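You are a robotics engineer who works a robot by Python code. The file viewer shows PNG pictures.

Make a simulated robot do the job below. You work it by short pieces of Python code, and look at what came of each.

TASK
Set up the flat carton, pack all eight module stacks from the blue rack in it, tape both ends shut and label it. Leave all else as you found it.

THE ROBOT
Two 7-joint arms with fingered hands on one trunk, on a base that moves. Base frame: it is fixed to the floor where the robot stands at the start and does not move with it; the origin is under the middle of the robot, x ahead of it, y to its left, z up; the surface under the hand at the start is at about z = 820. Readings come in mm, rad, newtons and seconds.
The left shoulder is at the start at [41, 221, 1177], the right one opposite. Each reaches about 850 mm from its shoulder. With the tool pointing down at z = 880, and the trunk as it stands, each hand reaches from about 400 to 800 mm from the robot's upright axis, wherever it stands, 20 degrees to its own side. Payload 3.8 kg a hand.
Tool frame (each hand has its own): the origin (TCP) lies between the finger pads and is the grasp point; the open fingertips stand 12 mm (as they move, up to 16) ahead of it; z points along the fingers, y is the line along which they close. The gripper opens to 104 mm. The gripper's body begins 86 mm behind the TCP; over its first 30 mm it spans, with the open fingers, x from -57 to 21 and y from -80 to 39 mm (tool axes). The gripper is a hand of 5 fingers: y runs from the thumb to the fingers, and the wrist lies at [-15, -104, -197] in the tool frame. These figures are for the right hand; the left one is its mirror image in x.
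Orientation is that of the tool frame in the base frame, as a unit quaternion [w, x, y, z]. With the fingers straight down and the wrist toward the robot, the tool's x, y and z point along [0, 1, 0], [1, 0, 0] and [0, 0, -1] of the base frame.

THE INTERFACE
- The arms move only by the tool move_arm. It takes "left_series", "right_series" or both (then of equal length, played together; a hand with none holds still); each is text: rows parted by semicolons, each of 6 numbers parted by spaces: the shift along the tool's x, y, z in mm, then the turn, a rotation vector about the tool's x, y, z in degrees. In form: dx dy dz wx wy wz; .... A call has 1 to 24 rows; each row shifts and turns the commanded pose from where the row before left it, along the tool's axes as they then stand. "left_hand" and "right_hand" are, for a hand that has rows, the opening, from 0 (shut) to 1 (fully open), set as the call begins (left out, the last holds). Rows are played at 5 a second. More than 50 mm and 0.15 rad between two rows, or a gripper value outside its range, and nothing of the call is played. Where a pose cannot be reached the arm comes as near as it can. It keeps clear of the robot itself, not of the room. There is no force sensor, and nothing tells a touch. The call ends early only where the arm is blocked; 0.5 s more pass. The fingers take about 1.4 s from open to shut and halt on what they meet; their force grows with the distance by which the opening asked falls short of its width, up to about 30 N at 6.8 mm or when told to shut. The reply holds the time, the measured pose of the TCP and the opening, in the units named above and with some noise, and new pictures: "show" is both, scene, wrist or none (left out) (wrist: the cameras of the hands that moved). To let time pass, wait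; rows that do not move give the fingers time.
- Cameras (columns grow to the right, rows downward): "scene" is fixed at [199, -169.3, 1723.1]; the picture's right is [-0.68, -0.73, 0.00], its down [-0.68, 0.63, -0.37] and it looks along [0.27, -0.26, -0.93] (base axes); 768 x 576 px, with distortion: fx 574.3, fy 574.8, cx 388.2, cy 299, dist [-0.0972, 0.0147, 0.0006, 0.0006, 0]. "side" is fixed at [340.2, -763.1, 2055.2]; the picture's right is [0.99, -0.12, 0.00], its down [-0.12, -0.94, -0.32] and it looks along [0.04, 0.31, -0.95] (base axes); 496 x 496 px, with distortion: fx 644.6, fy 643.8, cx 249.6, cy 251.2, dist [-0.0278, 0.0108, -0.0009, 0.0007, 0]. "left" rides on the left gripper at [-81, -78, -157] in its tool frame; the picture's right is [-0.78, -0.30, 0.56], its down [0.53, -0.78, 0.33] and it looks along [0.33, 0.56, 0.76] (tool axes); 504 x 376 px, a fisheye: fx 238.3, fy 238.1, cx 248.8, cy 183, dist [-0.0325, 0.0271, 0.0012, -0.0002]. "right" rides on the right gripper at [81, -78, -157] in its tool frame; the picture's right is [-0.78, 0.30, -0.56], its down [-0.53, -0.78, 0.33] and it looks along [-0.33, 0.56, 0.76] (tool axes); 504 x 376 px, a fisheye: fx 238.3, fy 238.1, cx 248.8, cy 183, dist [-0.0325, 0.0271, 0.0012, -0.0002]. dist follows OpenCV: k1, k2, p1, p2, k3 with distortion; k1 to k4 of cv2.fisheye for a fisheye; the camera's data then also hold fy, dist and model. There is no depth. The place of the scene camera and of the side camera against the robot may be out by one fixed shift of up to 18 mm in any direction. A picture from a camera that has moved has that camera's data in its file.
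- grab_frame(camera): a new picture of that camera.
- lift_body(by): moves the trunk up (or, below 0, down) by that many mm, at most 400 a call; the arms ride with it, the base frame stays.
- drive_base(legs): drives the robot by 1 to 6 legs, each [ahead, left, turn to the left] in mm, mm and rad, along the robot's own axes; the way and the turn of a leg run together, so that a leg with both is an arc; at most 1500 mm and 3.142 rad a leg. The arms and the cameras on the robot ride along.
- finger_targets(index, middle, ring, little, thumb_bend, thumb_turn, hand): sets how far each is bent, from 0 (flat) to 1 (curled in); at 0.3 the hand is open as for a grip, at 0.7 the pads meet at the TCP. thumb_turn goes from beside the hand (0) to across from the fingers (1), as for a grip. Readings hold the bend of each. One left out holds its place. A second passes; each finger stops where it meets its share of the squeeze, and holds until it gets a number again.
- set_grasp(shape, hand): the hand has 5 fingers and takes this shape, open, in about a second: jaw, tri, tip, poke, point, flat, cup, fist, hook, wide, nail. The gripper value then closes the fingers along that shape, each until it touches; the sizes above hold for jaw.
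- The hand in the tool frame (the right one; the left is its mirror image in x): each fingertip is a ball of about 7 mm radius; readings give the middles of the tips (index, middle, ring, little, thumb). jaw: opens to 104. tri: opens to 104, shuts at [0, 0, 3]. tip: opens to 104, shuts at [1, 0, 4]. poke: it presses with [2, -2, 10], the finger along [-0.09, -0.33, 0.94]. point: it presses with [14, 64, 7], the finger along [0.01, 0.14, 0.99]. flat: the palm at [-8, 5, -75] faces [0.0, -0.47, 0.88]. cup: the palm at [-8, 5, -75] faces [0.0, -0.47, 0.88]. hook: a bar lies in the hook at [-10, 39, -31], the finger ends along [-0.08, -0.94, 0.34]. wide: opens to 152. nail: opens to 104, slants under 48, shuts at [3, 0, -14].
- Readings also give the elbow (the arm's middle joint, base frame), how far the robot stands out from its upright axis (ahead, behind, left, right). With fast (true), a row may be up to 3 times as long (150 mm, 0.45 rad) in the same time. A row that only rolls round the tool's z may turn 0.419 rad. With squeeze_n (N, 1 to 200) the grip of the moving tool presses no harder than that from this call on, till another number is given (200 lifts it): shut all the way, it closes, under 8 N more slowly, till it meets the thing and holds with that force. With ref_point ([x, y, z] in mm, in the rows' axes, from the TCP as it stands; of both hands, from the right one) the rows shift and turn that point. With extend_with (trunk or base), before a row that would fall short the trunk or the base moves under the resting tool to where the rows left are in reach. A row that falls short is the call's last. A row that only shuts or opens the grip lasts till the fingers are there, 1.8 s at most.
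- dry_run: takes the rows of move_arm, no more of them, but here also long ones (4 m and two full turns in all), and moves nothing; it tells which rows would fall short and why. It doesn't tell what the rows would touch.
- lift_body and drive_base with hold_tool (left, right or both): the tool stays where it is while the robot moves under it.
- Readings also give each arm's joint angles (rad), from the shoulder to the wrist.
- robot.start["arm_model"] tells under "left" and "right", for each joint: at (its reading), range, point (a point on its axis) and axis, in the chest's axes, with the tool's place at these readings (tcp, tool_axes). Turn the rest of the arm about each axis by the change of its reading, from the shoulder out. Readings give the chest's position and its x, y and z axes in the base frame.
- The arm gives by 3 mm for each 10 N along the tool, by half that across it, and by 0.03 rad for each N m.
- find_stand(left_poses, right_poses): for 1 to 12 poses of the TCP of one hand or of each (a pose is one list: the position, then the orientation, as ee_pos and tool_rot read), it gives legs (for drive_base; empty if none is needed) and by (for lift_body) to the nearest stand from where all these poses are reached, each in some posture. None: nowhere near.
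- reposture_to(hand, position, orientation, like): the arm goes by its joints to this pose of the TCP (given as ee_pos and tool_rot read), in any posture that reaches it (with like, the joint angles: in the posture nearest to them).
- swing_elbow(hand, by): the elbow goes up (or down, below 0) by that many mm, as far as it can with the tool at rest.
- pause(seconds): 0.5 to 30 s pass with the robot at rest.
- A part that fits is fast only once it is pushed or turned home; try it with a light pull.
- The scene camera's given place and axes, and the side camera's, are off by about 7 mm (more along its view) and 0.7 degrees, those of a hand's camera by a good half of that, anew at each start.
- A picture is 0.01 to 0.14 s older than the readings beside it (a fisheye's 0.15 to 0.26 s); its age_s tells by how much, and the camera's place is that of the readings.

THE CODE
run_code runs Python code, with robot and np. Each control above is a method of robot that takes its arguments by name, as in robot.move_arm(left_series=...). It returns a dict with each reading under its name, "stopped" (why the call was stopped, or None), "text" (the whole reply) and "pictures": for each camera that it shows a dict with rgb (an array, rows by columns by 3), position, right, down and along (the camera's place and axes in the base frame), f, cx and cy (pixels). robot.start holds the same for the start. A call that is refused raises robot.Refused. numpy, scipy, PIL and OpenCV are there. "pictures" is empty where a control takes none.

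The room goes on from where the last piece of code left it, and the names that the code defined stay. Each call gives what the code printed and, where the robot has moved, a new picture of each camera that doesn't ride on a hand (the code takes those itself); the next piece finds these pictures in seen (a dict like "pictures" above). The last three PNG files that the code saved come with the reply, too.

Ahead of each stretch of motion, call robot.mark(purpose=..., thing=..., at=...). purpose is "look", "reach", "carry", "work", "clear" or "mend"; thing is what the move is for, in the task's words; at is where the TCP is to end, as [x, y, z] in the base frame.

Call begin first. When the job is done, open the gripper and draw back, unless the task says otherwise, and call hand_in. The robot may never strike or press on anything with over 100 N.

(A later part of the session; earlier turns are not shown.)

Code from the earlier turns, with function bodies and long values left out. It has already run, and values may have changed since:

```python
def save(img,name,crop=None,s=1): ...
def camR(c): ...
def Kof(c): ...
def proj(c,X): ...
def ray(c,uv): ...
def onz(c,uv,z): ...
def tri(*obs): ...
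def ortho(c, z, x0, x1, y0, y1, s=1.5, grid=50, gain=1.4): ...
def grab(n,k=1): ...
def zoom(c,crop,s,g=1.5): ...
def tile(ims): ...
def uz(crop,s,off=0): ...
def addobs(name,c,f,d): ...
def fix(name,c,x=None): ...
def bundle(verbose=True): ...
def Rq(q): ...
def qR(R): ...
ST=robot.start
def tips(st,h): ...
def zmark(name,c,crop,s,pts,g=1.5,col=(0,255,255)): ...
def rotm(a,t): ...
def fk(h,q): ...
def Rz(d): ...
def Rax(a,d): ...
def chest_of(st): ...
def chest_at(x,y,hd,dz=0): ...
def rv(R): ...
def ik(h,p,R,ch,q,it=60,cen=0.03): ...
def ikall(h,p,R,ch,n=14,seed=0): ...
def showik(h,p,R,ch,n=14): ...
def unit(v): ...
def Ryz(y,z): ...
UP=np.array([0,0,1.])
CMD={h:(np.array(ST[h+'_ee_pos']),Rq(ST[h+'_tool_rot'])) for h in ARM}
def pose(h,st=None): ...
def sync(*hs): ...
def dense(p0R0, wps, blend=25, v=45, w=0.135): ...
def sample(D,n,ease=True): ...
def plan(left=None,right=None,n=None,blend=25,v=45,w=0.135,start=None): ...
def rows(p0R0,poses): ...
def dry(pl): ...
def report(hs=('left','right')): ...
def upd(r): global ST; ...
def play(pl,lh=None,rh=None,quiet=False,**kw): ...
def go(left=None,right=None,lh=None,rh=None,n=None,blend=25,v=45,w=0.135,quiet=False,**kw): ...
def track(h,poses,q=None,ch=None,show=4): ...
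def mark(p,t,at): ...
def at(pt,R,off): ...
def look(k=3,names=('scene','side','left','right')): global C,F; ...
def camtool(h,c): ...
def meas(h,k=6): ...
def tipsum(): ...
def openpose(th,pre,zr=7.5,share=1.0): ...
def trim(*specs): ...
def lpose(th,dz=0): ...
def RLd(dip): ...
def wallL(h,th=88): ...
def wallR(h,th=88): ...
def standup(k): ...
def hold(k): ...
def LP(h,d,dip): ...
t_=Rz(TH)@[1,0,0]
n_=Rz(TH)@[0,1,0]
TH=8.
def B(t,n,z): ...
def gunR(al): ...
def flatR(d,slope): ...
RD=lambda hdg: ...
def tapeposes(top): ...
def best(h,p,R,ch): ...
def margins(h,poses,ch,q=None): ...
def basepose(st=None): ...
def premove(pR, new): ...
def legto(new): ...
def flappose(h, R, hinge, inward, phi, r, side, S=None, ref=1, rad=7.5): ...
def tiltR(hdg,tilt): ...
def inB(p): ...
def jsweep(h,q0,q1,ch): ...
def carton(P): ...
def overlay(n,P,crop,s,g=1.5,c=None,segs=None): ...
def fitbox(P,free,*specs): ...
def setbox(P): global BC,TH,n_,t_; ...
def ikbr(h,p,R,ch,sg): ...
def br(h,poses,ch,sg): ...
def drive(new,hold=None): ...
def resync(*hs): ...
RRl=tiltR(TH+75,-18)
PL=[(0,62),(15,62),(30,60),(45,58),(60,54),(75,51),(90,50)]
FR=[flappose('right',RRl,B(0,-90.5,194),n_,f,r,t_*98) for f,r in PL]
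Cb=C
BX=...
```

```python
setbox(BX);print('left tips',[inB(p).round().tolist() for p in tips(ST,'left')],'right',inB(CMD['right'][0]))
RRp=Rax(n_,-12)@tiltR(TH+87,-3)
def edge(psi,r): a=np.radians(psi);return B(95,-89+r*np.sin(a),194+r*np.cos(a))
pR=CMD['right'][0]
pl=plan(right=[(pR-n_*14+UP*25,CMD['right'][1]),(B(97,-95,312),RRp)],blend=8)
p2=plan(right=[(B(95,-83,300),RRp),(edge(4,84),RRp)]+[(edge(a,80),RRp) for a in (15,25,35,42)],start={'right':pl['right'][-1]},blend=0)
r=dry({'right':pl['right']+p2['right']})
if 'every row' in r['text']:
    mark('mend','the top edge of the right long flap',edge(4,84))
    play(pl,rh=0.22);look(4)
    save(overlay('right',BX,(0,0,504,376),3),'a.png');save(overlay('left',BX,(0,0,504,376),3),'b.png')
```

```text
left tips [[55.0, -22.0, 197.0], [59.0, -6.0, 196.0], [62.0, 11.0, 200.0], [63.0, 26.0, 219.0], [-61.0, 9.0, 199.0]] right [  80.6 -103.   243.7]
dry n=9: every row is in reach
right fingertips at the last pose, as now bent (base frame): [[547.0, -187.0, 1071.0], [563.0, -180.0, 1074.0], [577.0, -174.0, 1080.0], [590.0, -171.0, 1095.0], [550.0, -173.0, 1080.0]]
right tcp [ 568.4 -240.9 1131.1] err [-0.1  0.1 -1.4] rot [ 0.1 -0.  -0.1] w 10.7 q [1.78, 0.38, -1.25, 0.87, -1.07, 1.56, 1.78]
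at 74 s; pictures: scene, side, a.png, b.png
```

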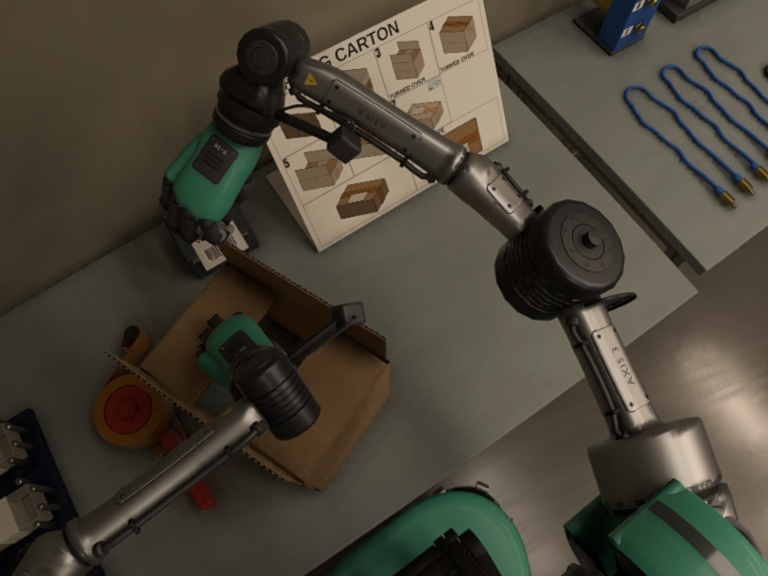

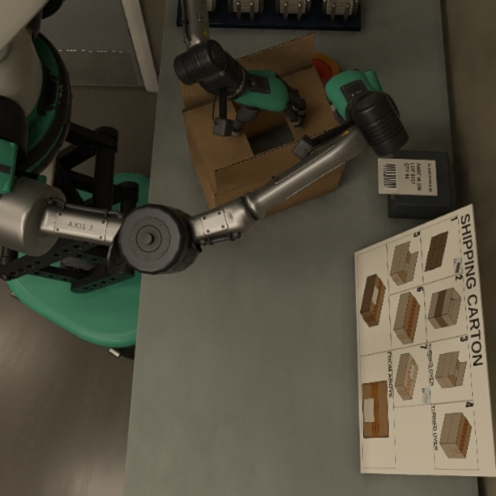

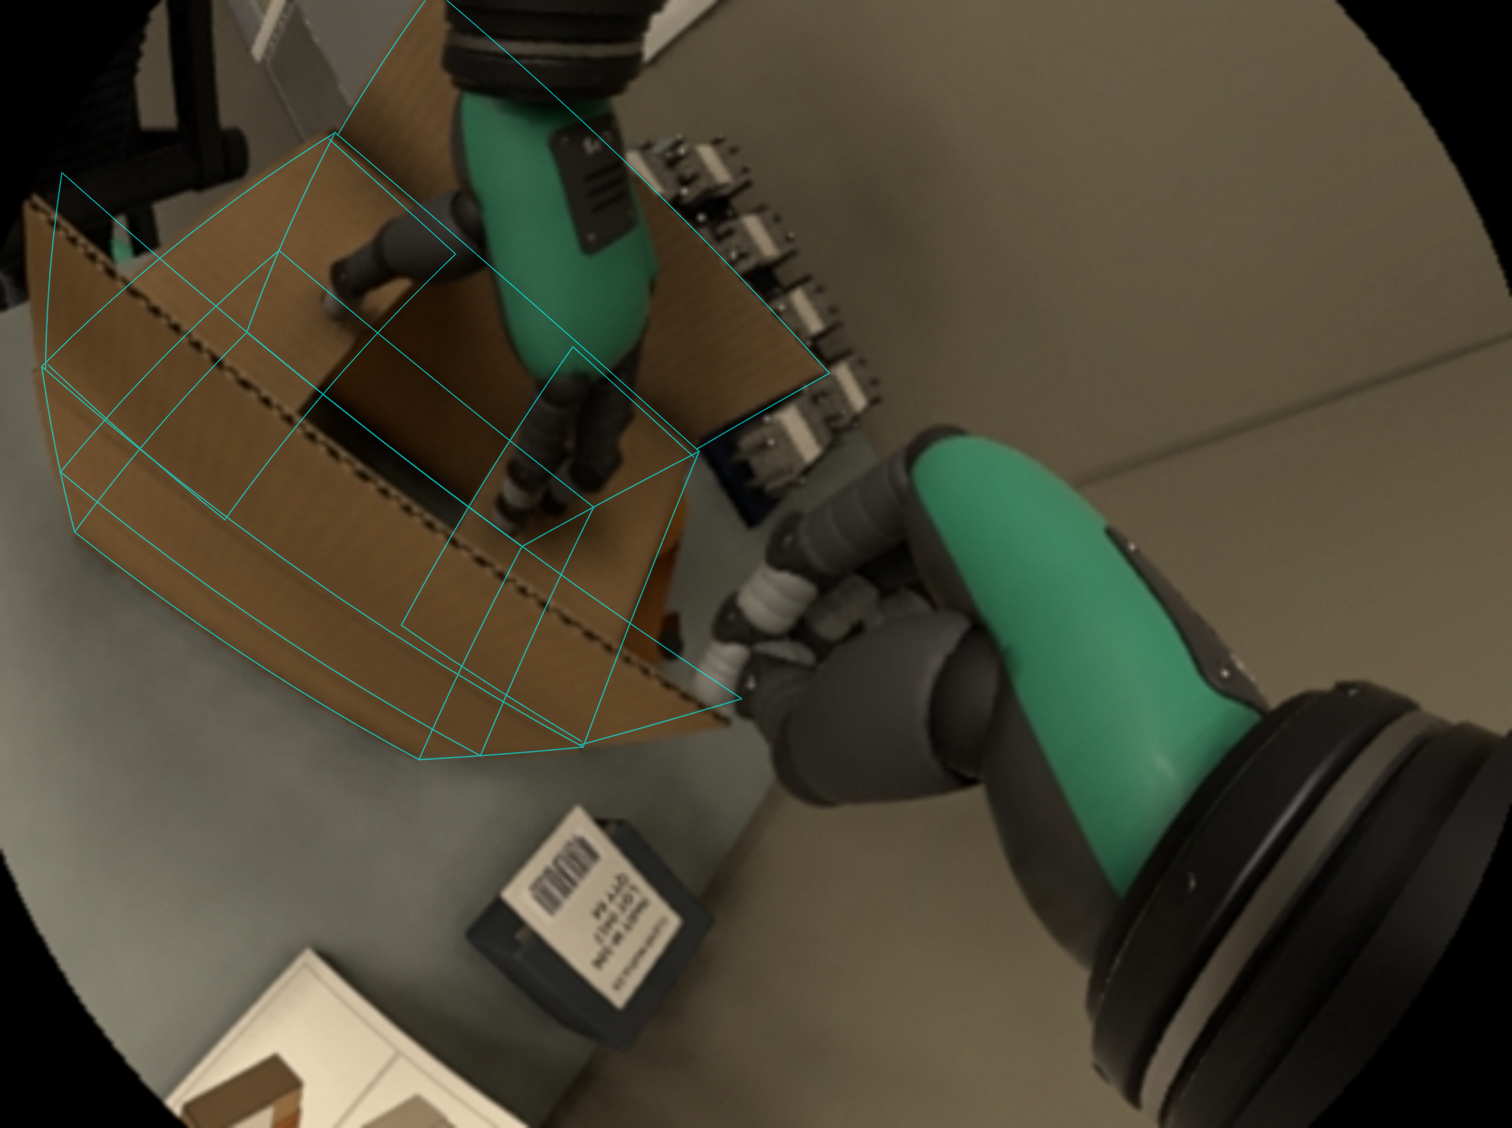

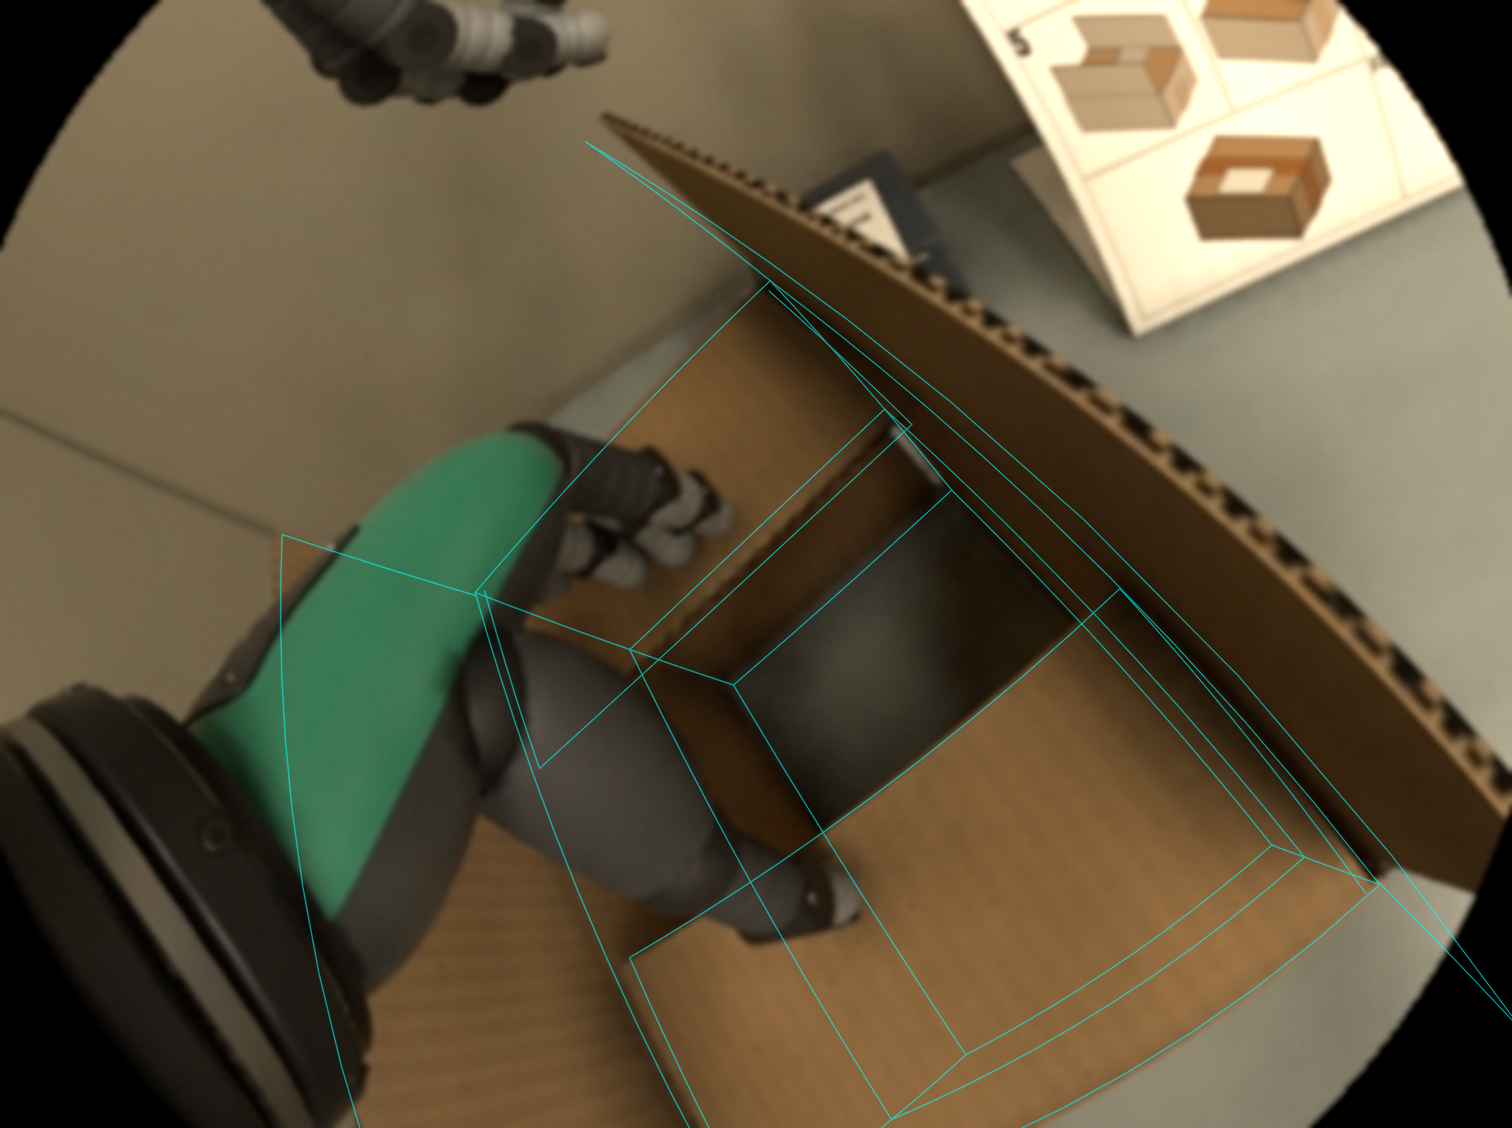

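```python
print(ST['text'][:1100])
BX=fitbox({**BX,'r':-2},['x','y','h','sk','r'],
('left',uz((0,0),3),dict(lfr=(602,115),snl=(629,960),snr=(1120,592),wnr=(1380,880))),
('right',uz((0,0),3),dict(lnr=(27,196),lfr=(732,722),lfl=(829,372),gfr=(420,762),gnr=(75,532),wfl=(700,446),wnl=(335,130))))
setbox(BX)
```

```text
time_s: 65.5
left_ee_pos: [450.9, -177.0, 1020.8]
left_tool_rot: [-0.001, 0.695, 0.719, 0.0]
left_width: 93.9
left_shape: jaw
left_bend: [0.31, 0.3, 0.3, 0.3, 0.37, 0.97]
left_fingertips: [[-5.6, 59.2, 2.9], [10.8, 58.9, 4.5], [27.9, 58.8, 0.6], [43.1, 56.9, -19.0], [-1.4, -56.8, 2.0]]
left_joint angles: [1.916, 0.393, -1.686, 1.906, 1.129, -1.541, 1.686]
left_elbow: [331.3, 160.5, 1241.5]
right_ee_pos: [568.4, -240.9, 1131.1]
right_tool_rot: [0.101, -0.097, 0.989, 0.042]
right_width: 10.7
right_shape: jaw
right_bend: [0.74, 0.71, 0.61, 0.61, 0.78, 1.0]
right_fingertips: [[5.2, -2.0, -2.8], [-10.3, 5.9, -0.2], [-26.3, 18.9, -0.2], [-43.0, 21.0, -12.0], [-1.4, 10.3, -7.8]]
right_joint angles: [1.78, 0.377, -1.248, 0.867, -1.073, 1.564, 1.778]
right_elbow: [266.3, -445.4, 1219.0]
right joints allow a turn about the tool's z of: [0.873, -0.349]
trunk travel left (down, up): [-253.0, 203.0]
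robot x, y, heading: [-21.2, -104.8, -0.117]
stands out: [662.0, 337.0, 360.0, 377.0]
chest position: [-18.7, -104.7, 1184.1]
chest axes: [[0.9874, -0.1165, -0.1068], [0.1171, 0.9931, 0.0], [0.1061, -
{'x': 451.0, 'y': -171.9, 'h': 14.3, 'sk': -2.0, 'zb': 94.2, 'n': 90.1, 'f': 90.9, 'l': -4.7, 'r': -0.4}
resid mm {'lfr@0': 1.4, 'snl@1': 0.3, 'snr@2': 1.0, 'wnr@3': 0.7, 'lnr@4': 0.8, 'lfr@5': 1.7, 'lfl@6': 0.8, 'gfr@7': 2.8, 'gnr@8': 0.4, 'wfl@9': 1.7, 'wnl@10': 1.1}
at 74 s; pictures: none, as the robot has not moved
```

```python
go(right=[(B(95,-89,308),RRp)],rh=0.55,n=3);print(ST['time_s'],ST['right_fingertips'],ST['right_bend'],ST['left_fingertips'],ST['left_bend'])
look(1,('right',));save(zoom(C['right'],(0,0,504,376),2),'a.png')
```

```text
right tcp [ 566.8 -234.8 1128.1] err [ 1.7 -0.1 -0.4] rot [ 0.2 -0.  -0. ] w 55.6 q [1.77, 0.39, -1.25, 0.91, -1.08, 1.54, 1.8]
77.2 [[6.1, 35.1, 4.6], [-11.8, 34.1, 4.5], [-28.0, 35.7, -0.6], [-41.7, 37.9, -11.8], [-0.4, -35.8, 2.7]] [0.48, 0.48, 0.48, 0.48, 0.49, 1.0] [[-5.6, 59.2, 2.9], [10.8, 58.9, 4.5], [27.9, 58.8, 0.6], [43.1, 56.9, -19.0], [-1.6, -55.8, 1.6]] [0.31, 0.3, 0.3, 0.3, 0.38, 0.97]
at 78 s; pictures: scene, side, a.png
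```

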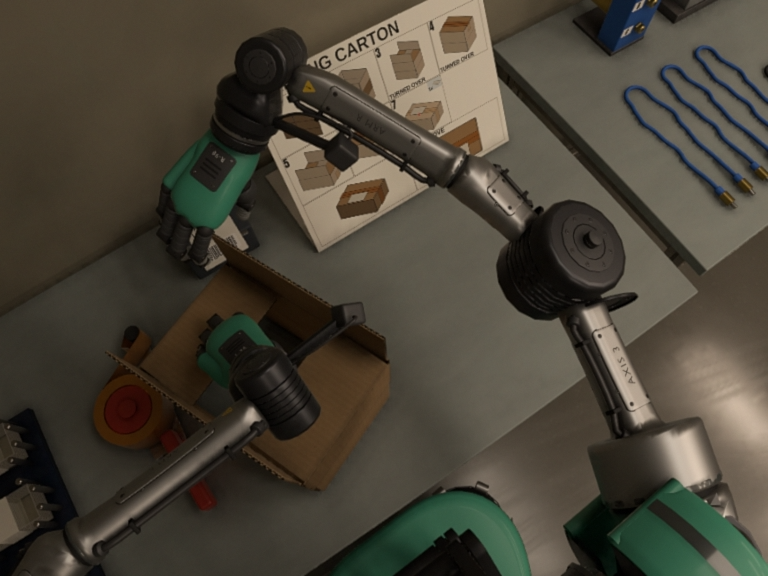

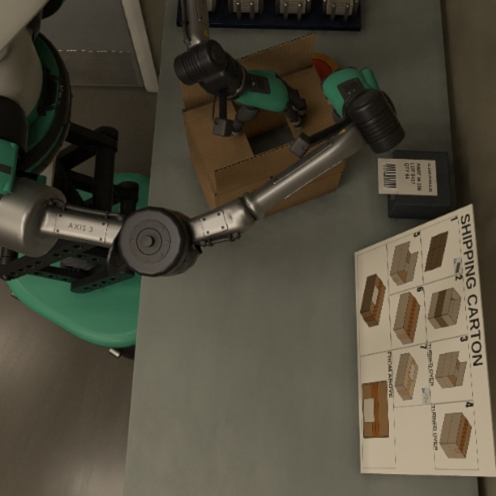

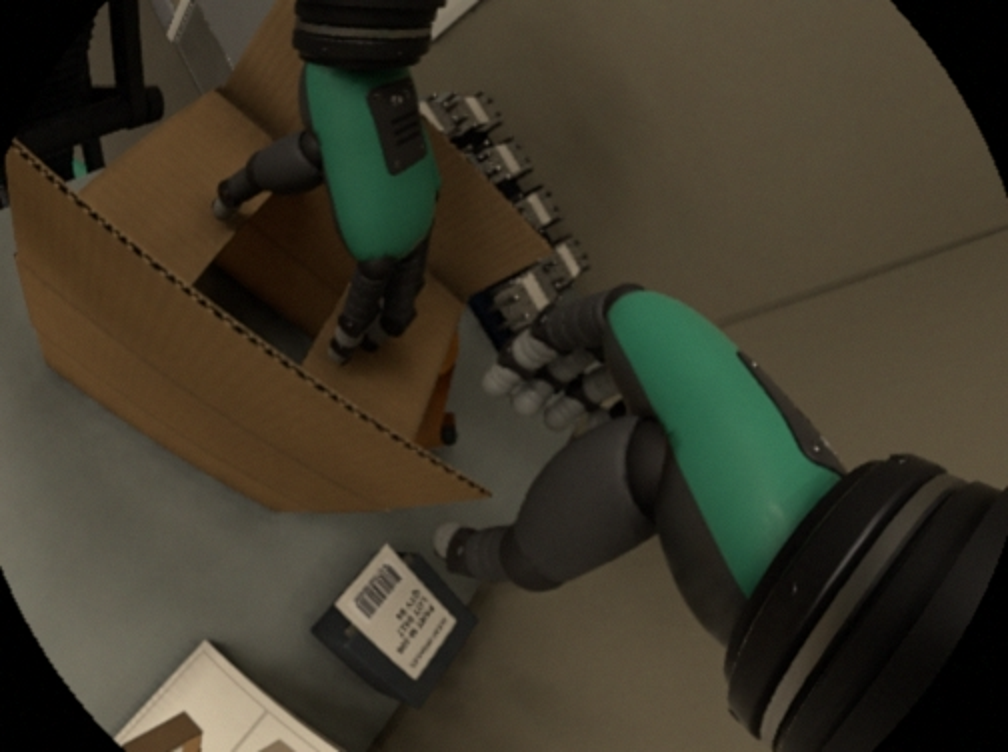

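```python
go(left=[(CMD['left'][0]-UP*4,CMD['left'][1])],right=[(edge(0,82),RRp)],rh=0.25,n=3,quiet=True)
go(right=[CMD['right']],rh=0,squeeze_n=16);print(ST['right_fingertips'],ST['right_bend'])
mark('work','fold the right long flap',edge(36,78))
play({'right':[(edge(a,r),Rax(t_,-0.25*a)@RRp) for a,r in ((3,78.5),(9,78),(16,78),(23,78),(30,78),(36,78))]});print(ST['right_fingertips']);report(['left'])
look(1)
save(tile([overlay('left',{**BX,'r':36},(0,0,504,376),1.55),overlay('right',{**BX,'r':36},(0,0,504,376),1.55)]),'b.png')
```

```text
right tcp [ 564.7 -235.4 1095.7] err [-0.4 -0.7 -0.8] rot [ 0.2 -0.  -0. ] w 0.2 q [1.71, 0.42, -1.26, 0.97, -1.09, 1.49, 1.79]
[[5.8, 4.0, 3.8], [-10.5, 6.4, 3.6], [-27.8, 5.6, 0.4], [-41.9, 3.8, -12.1], [0.5, -9.9, 3.3]] [0.71, 0.7, 0.7, 0.71, 0.69, 1.0]
right tcp [ 552.1 -189.  1085. ] err [-1.6  1.2  7.4] rot [ 0.1 -0.1  0.3] w 0.2 q [1.75, 0.36, -1.34, 1.1, -1.2, 1.43, 1.92]
[[3.4, 4.0, 3.9], [-9.5, 6.0, 4.1], [-28.7, 9.0, 2.8], [-42.3, 1.6, -12.2], [-1.8, -9.6, 3.3]]
left tcp [ 449.8 -177.2 1017.8] err [-2.   0.8  2.3] rot [-0.1 -0.1 -0. ] w 90.4 q [1.91, 0.39, -1.69, 1.91, 1.12, -1.54, 1.69]
at 88 s; pictures: scene, side, b.png
```

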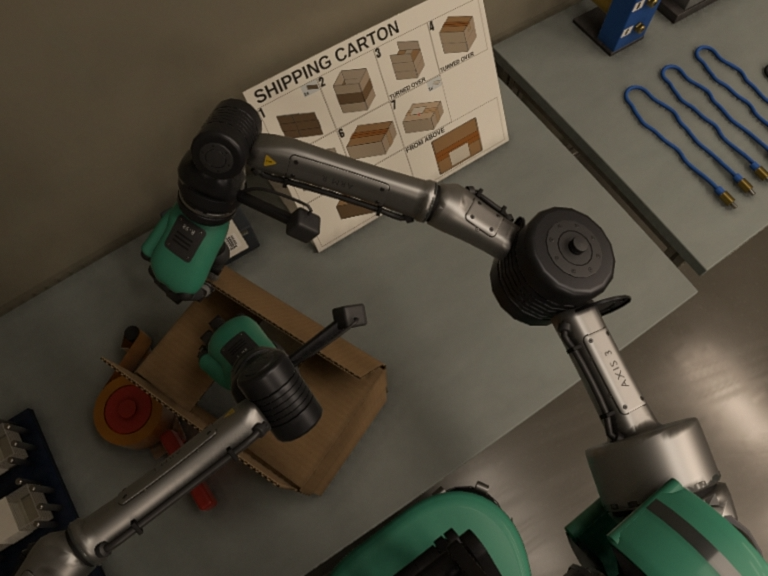

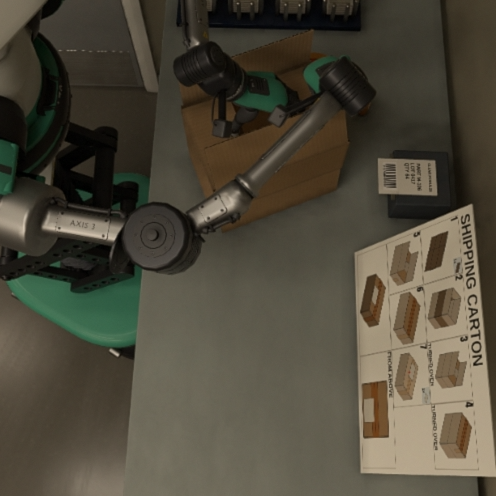

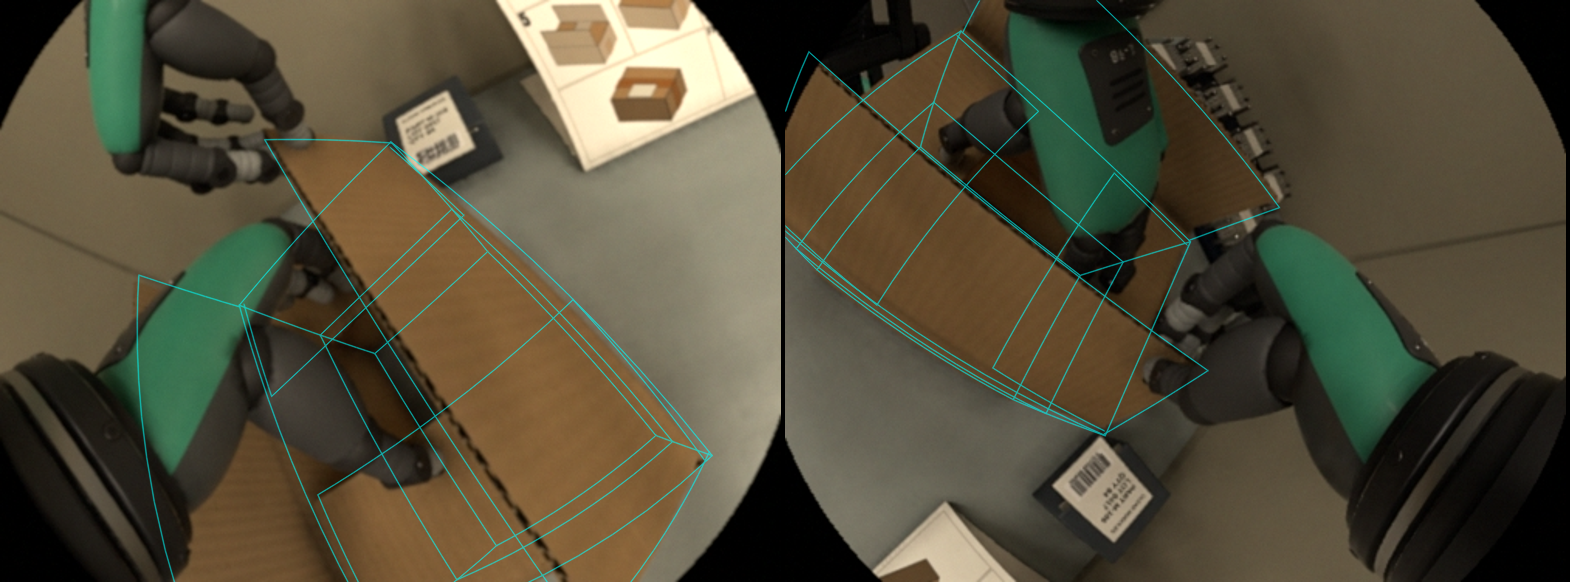

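```python
RLp=tiltR(TH-90,-3)
def edgeL(psi,r,t=20,dn=0): a=np.radians(psi);return B(t,89+dn-r*np.sin(a),194+r*np.cos(a))
pL,RL=CMD['left']
pl=plan(left=[(pL+UP*45+n_*14,RL),(B(-5,50,312),RD(TH-25)),(B(20,96,312),RLp)],blend=15)
p2=plan(left=[(edgeL(-4,82),RLp),(edgeL(0,80,20,-45),RLp),(edgeL(55,80,20,-45),Rax(t_,25)@RLp),(B(20,-30,205),Rax(t_,10)@RLp)],start={'left':pl['left'][-1]})
r=dry(pl);track('left',pl['left']+p2['left'],show=6)
mark('reach','the top edge of the left long flap',edgeL(-4,82))
if 'every row' in r['text']:
    play(pl)
    mark('work','fold the right long flap',edge(56,82))
    play({'right':[(edge(a,r),Rax(t_,-b)@RRp) for a,r,b in ((41,80.5,13),(46,81.5,17),(51,82,21),(56,82,24))]});print(ST['right_fingertips'])
    look(1)
    save(tile([overlay('left',{**BX,'r':56},(0,0,504,376),1.55),overlay('right',{**BX,'r':56},(0,0,504,376),1.55)]),'b.png')
```

```text
dry n=13: every row is in reach
left fingertips at the last pose, as now bent (base frame): [[455.0, -133.0, 1133.0], [472.0, -129.0, 1133.0], [488.0, -124.0, 1136.0], [502.0, -118.0, 1155.0], [433.0, -20.0, 1129.0]]
   5 [2.0, 0.79, -1.46, 2.06, 1.42, -1.35, 0.94] e 0 m 0.46 [ 280.  269. 1257.]
   11 [1.72, 0.91, -1.2, 1.89, 1.82, -1.26, -0.13] e 0 m 0.62 [ 270.  299. 1200.]
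   17 [1.76, 0.39, -1.38, 1.46, 1.66, -1.45, -0.11] e 0 m 0.56 [ 334.  159. 1210.]
   20 [1.63, 0.45, -1.36, 1.55, 1.58, -1.24, -0.11] e 0 m 0.77 [ 332.  176. 1173.]
left worst margin 0.46 err 0 step 0.18
left tcp [ 445.9  -74.3 1133.5] err [-0.7 -0.3  1. ] rot [-0.1 -0.2 -0.3] w 101.4 q [1.8, 0.93, -1.29, 1.87, 1.91, -1.22, -0.23]
right tcp [ 547.3 -169.7 1067.7] err [-1.  -0.9  7.3] rot [-0.4 -0.   0.5] w 0.2 q [1.83, 0.26, -1.46, 1.14, -1.35, 1.45, 2.03]
[[7.0, 3.3, 4.0], [-11.1, 5.8, 2.9], [-28.1, 8.9, 1.1], [-42.3, 1.6, -12.2], [-0.2, -10.2, 2.8]]
at 94 s; pictures: scene, side, b.png
```

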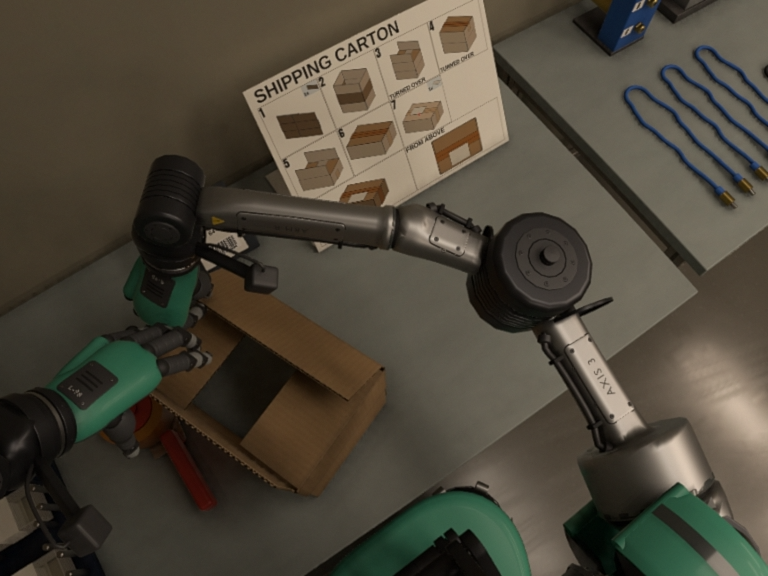

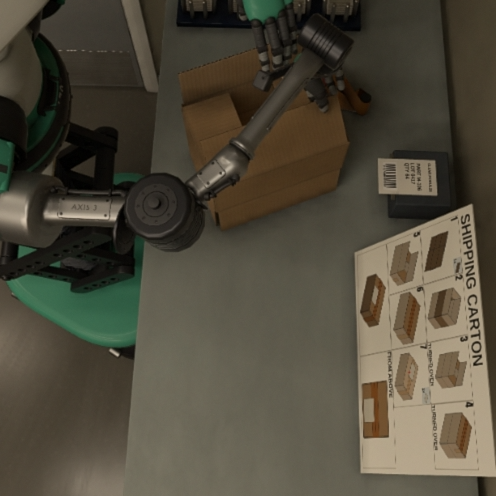

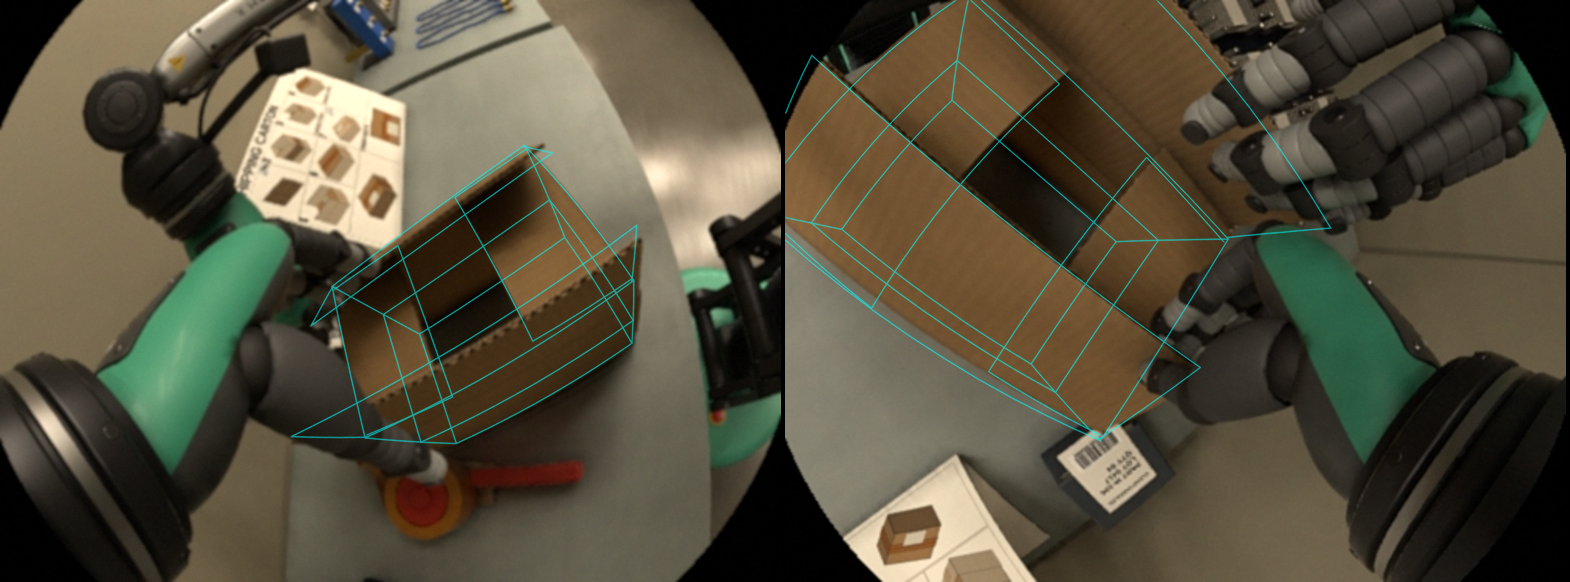

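```python
TH_R=np.array([0,-20,3.])
def thumbR(psi,r,b,off=8.5,t=95):
    a=np.radians(psi);R=Rax(t_,-b)@RRp
    return at(B(t,-89+r*np.sin(a)-off*np.cos(a),194+r*np.cos(a)+off*np.sin(a)),R,TH_R)
go(left=[(B(-10,99,312),RLp)],right=[thumbR(57,78,20)],lh=0.35,rh=0.25,n=2,squeeze_n=200)
play({'right':[thumbR(*x) for x in ((63,76,14),(70,72,8),(77,68,3),(84,65,0),(90,63,0))]});print(ST['right_fingertips'])
look(1)
save(tile([overlay('left',{**BX,'r':88},(0,0,504,376),1.55),overlay('right',{**BX,'r':88},(0,0,504,376),1.55)]),'b.png')
```

```text
left tcp [ 416.7  -77.4 1133. ] err [-0.1  1.1  0.5] rot [-0.1 -0.2 -0.2] w 54.9 q [1.8, 0.97, -1.27, 1.98, 1.9, -1.21, -0.14]
right tcp [ 545.5 -156.6 1064.8] err [ 0.1 -0.3  3.5] rot [-0.5 -0.2 -0.1] w 9.7 q [1.8, 0.26, -1.44, 1.16, -1.33, 1.41, 2.06]
right tcp [ 545.1 -153.6 1031.5] err [0.2 0.8 4.3] rot [-0.2 -0.2 -0.2] w 25.2 q [1.6, 0.38, -1.31, 1.17, -1.16, 1.28, 1.92]
[[6.0, 19.7, 4.6], [-11.9, 19.7, 3.8], [-26.9, 20.9, -0.3], [-41.7, 21.7, -12.7], [0.4, -17.9, 3.3]]
at 97 s; pictures: scene, side, b.png
```

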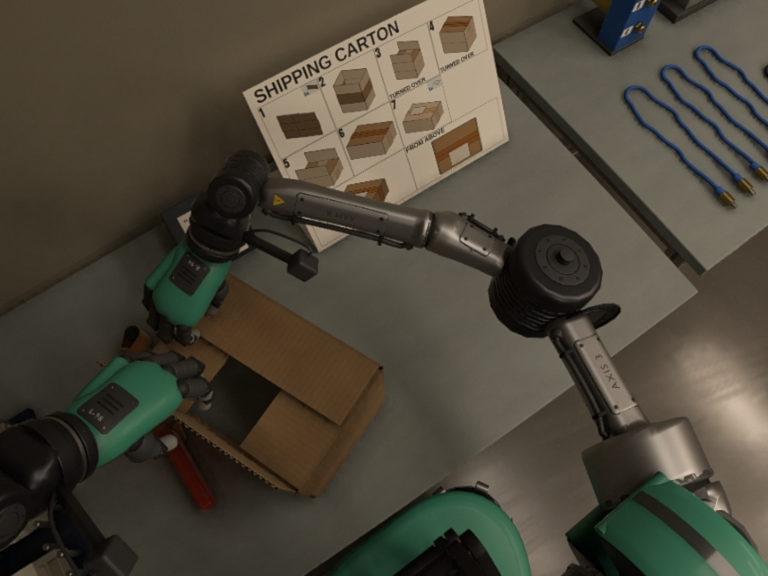

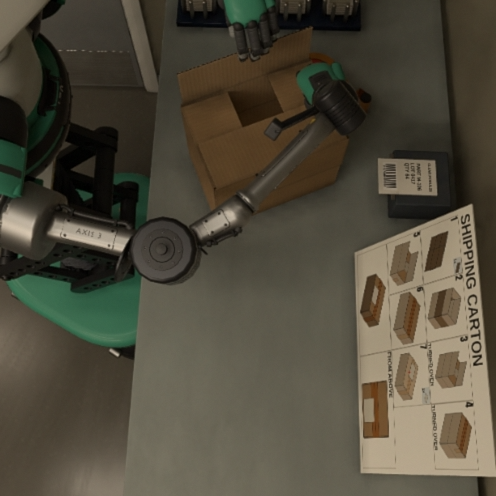

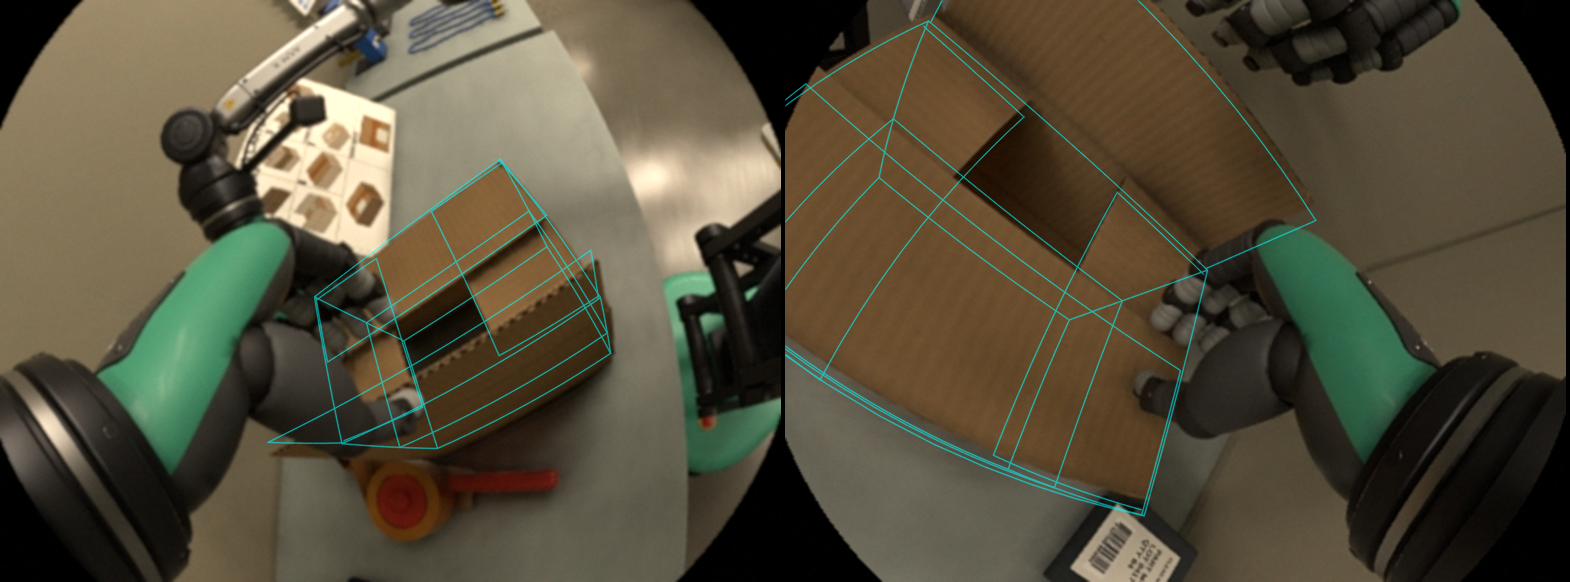

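```python
play({'right':[thumbR(96,62,0),thumbR(96,62,0)]});print(ST['right_fingertips'])
mark('clear','the right long flap',B(60,-90,330))
go(right=[thumbR(75,68,0),thumbR(55,75,0),(B(90,-45,300),RRp),(B(70,-100,325),Rax(n_,-12)@tiltR(TH+72,0))],blend=15)
look(3)
save(tile([zoom(C['left'],(0,0,504,376),1.55),zoom(C['right'],(0,0,504,376),1.55)]),'b.png')
save(tile([zoom(C['scene'],(90,220,410,510),2.8),zoom(C['side'],(170,25,380,245),3.2)]),'c.png')
```

```text
right tcp [ 543.3 -152.2 1026.7] err [-1.7  2.6  6.1] rot [-0.1 -0.3 -0.1] w 27.1 q [1.6, 0.38, -1.31, 1.18, -1.17, 1.28, 1.92]
[[6.0, 19.7, 4.6], [-11.9, 19.7, 3.8], [-26.9, 20.9, -0.3], [-41.7, 21.7, -12.7], [-0.7, -21.8, 3.9]]
right tcp [ 544.7 -252.  1147.1] err [ 1.1 -0.5  1.6] rot [-0.  -0.2 -0. ] w 26.0 q [1.78, 0.58, -1.25, 1.23, -1.14, 1.39, 2.15]
at 100 s; pictures: scene, side, b.png, c.png
```

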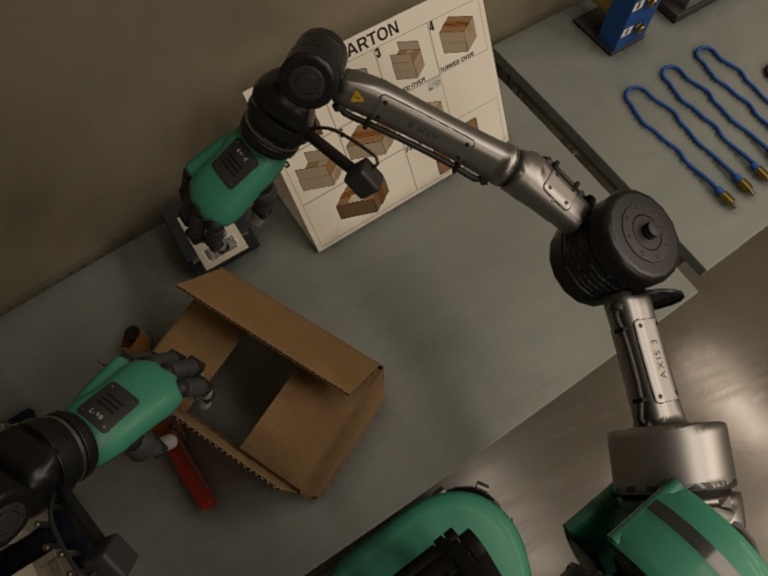

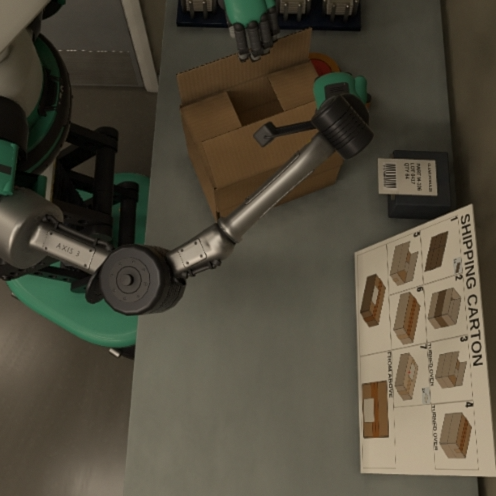

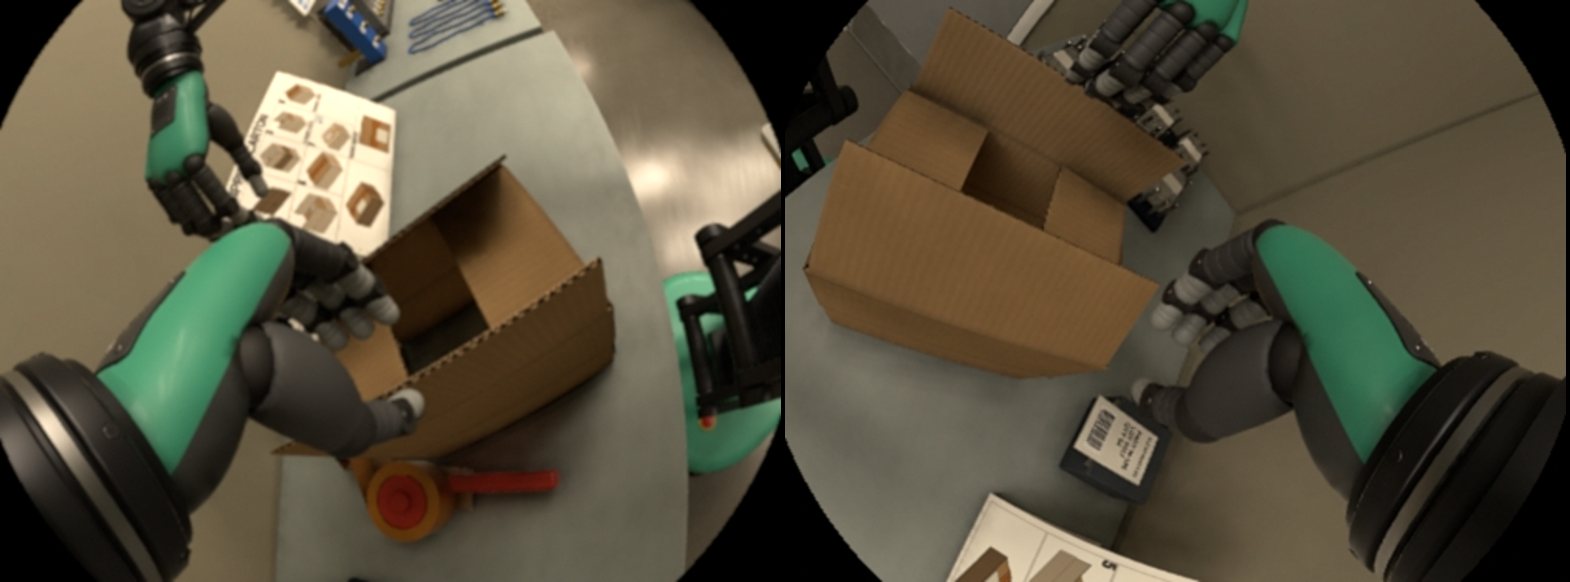

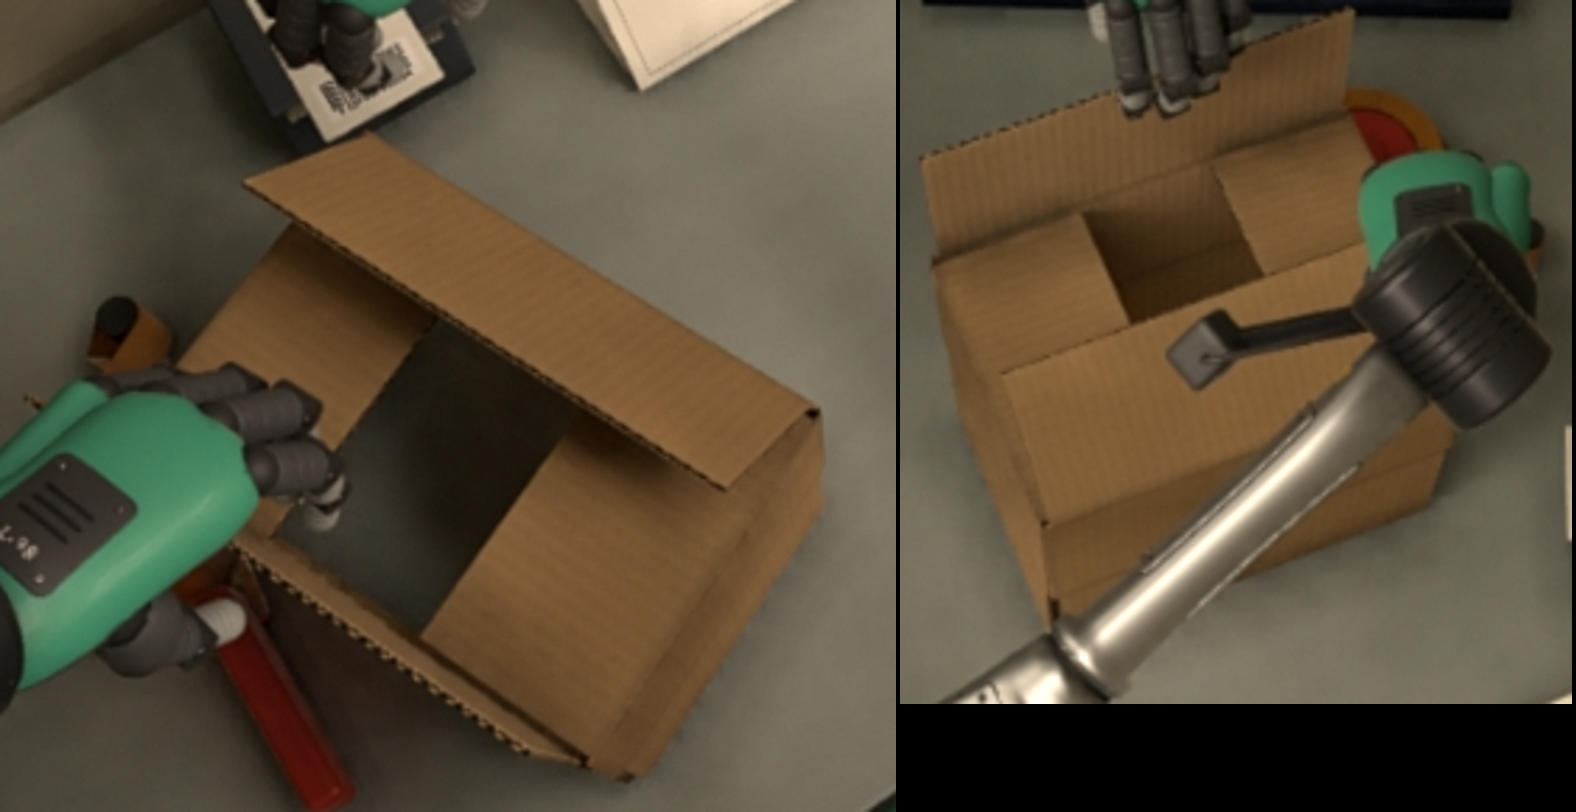

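```python
BX=fitbox({**BX,'r':45},['x','y','h','sk','n','f','l','r','zb'],
('scene',uz((90,220),2.8),dict(lfr=(245,182),lnr=(725,490),lhfr=(368,132),lhnr=(810,404),lfl=(26,396),lnl=(529,753),snl=(423,636))),
('side',uz((170,25),3.2,900),dict(lfl=(1354,9),lnl=(922,158),lnr=(1002,373),lhnr=(1046,524),lhnl=(934,262),lhfl=(1346,113),snl=(1084,213),sfl=(1215,168))),
('left',uz((0,0),1.55),dict(lnr=(504,156),lnl=(599,258),lfl=(273,452),lhnl=(609,304))),
('right',uz((0,0),1.55,785),dict(lnl=(952,9),lnr=(846,141),lfr=(1158,285),lhfr=(1105,368),lhnr=(806,267),snl=(988,130),sfl=(1061,167))))
setbox(BX)
```

```text
{'x': 450.3, 'y': -163.5, 'h': 14.6, 'sk': -0.4, 'zb': 93.7, 'n': 85.7, 'f': 84.6, 'l': -5.7, 'r': 43.1}
resid mm {'lfr@0': 1.8, 'lnr@1': 0.8, 'lhfr@2': 2.3, 'lhnr@3': 1.7, 'lfl@4': 2.0, 'lnl@5': 1.0, 'snl@6': 4.9, 'lfl@7': 1.2, 'lnl@8': 2.7, 'lnr@9': 0.7, 'lhnr@10': 1.5, 'lhnl@11': 2.9, 'lhfl@12': 5.1, 'snl@13': 0.5, 'sfl@14': 3.8, 'lnr@15': 2.7, 'lnl@16': 3.4, 'lfl@17': 2.4, 'lhnl@18': 2.1, 'lnl@19': 2.6, 'lnr@20': 3.5, 'lfr@21': 3.2, 'lhfr@22': 2.5, 'lhnr@23': 4.3, 'snl@24': 3.5, 'sfl@25': 0.8}
at 100 s; pictures: none, as the robot has not moved
```

```python
RLp=tiltR(TH-90,-3)
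def edgeL(psi,r,t=-10,dn=0): a=np.radians(psi);return B(t,89+dn-r*np.sin(a),194+r*np.cos(a))
mark('reach','the top edge of the left long flap',edgeL(-5,82))
go(left=[(edgeL(-5.7,82),RLp)],lh=0.22,n=3,quiet=True)
go(left=[CMD['left']],lh=0,squeeze_n=16);print(ST['left_fingertips'])
mark('carry','the carton, away from the dispenser',edgeL(-5,81,dn=-55))
go(left=[(edgeL(-5.7,81.5,dn=-55),RLp)],right=[(CMD['right'][0]-n_*45,CMD['right'][1])],n=5)
look(2)
save(tile([zoom(C['left'],(0,0,504,376),1.55),zoom(C['right'],(0,0,504,376),1.55)]),'b.png')
save(tile([zoom(C['scene'],(120,190,440,480),2.8),zoom(C['side'],(170,45,380,265),3.2)]),'c.png')
```

```text
left tcp [ 417.3  -70.4 1096.4] err [1.2 1.6 0.3] rot [-0.1 -0.1 -0. ] w 0.0 q [1.79, 1.03, -1.36, 2.04, 1.87, -1.13, -0.17]
[[-5.0, 6.6, 4.1], [10.9, 4.7, 4.2], [26.7, 4.5, 0.7], [42.2, 2.0, -12.7], [-0.5, -6.9, 3.0]]
left tcp [ 432.  -125.2 1096.9] err [2.  0.1 1.3] rot [ 0.  -0.1  0.1] w 0.0 q [1.8, 0.84, -1.38, 1.93, 1.8, -1.11, -0.08]
right tcp [ 554.8 -295.1 1145.7] err [-0.1 -0.   0.2] rot [-0.1 -0.1  0.2] w 26.0 q [1.79, 0.61, -1.25, 1.13, -1.11, 1.45, 2.04]
at 105 s; pictures: scene, side, b.png, c.png
```

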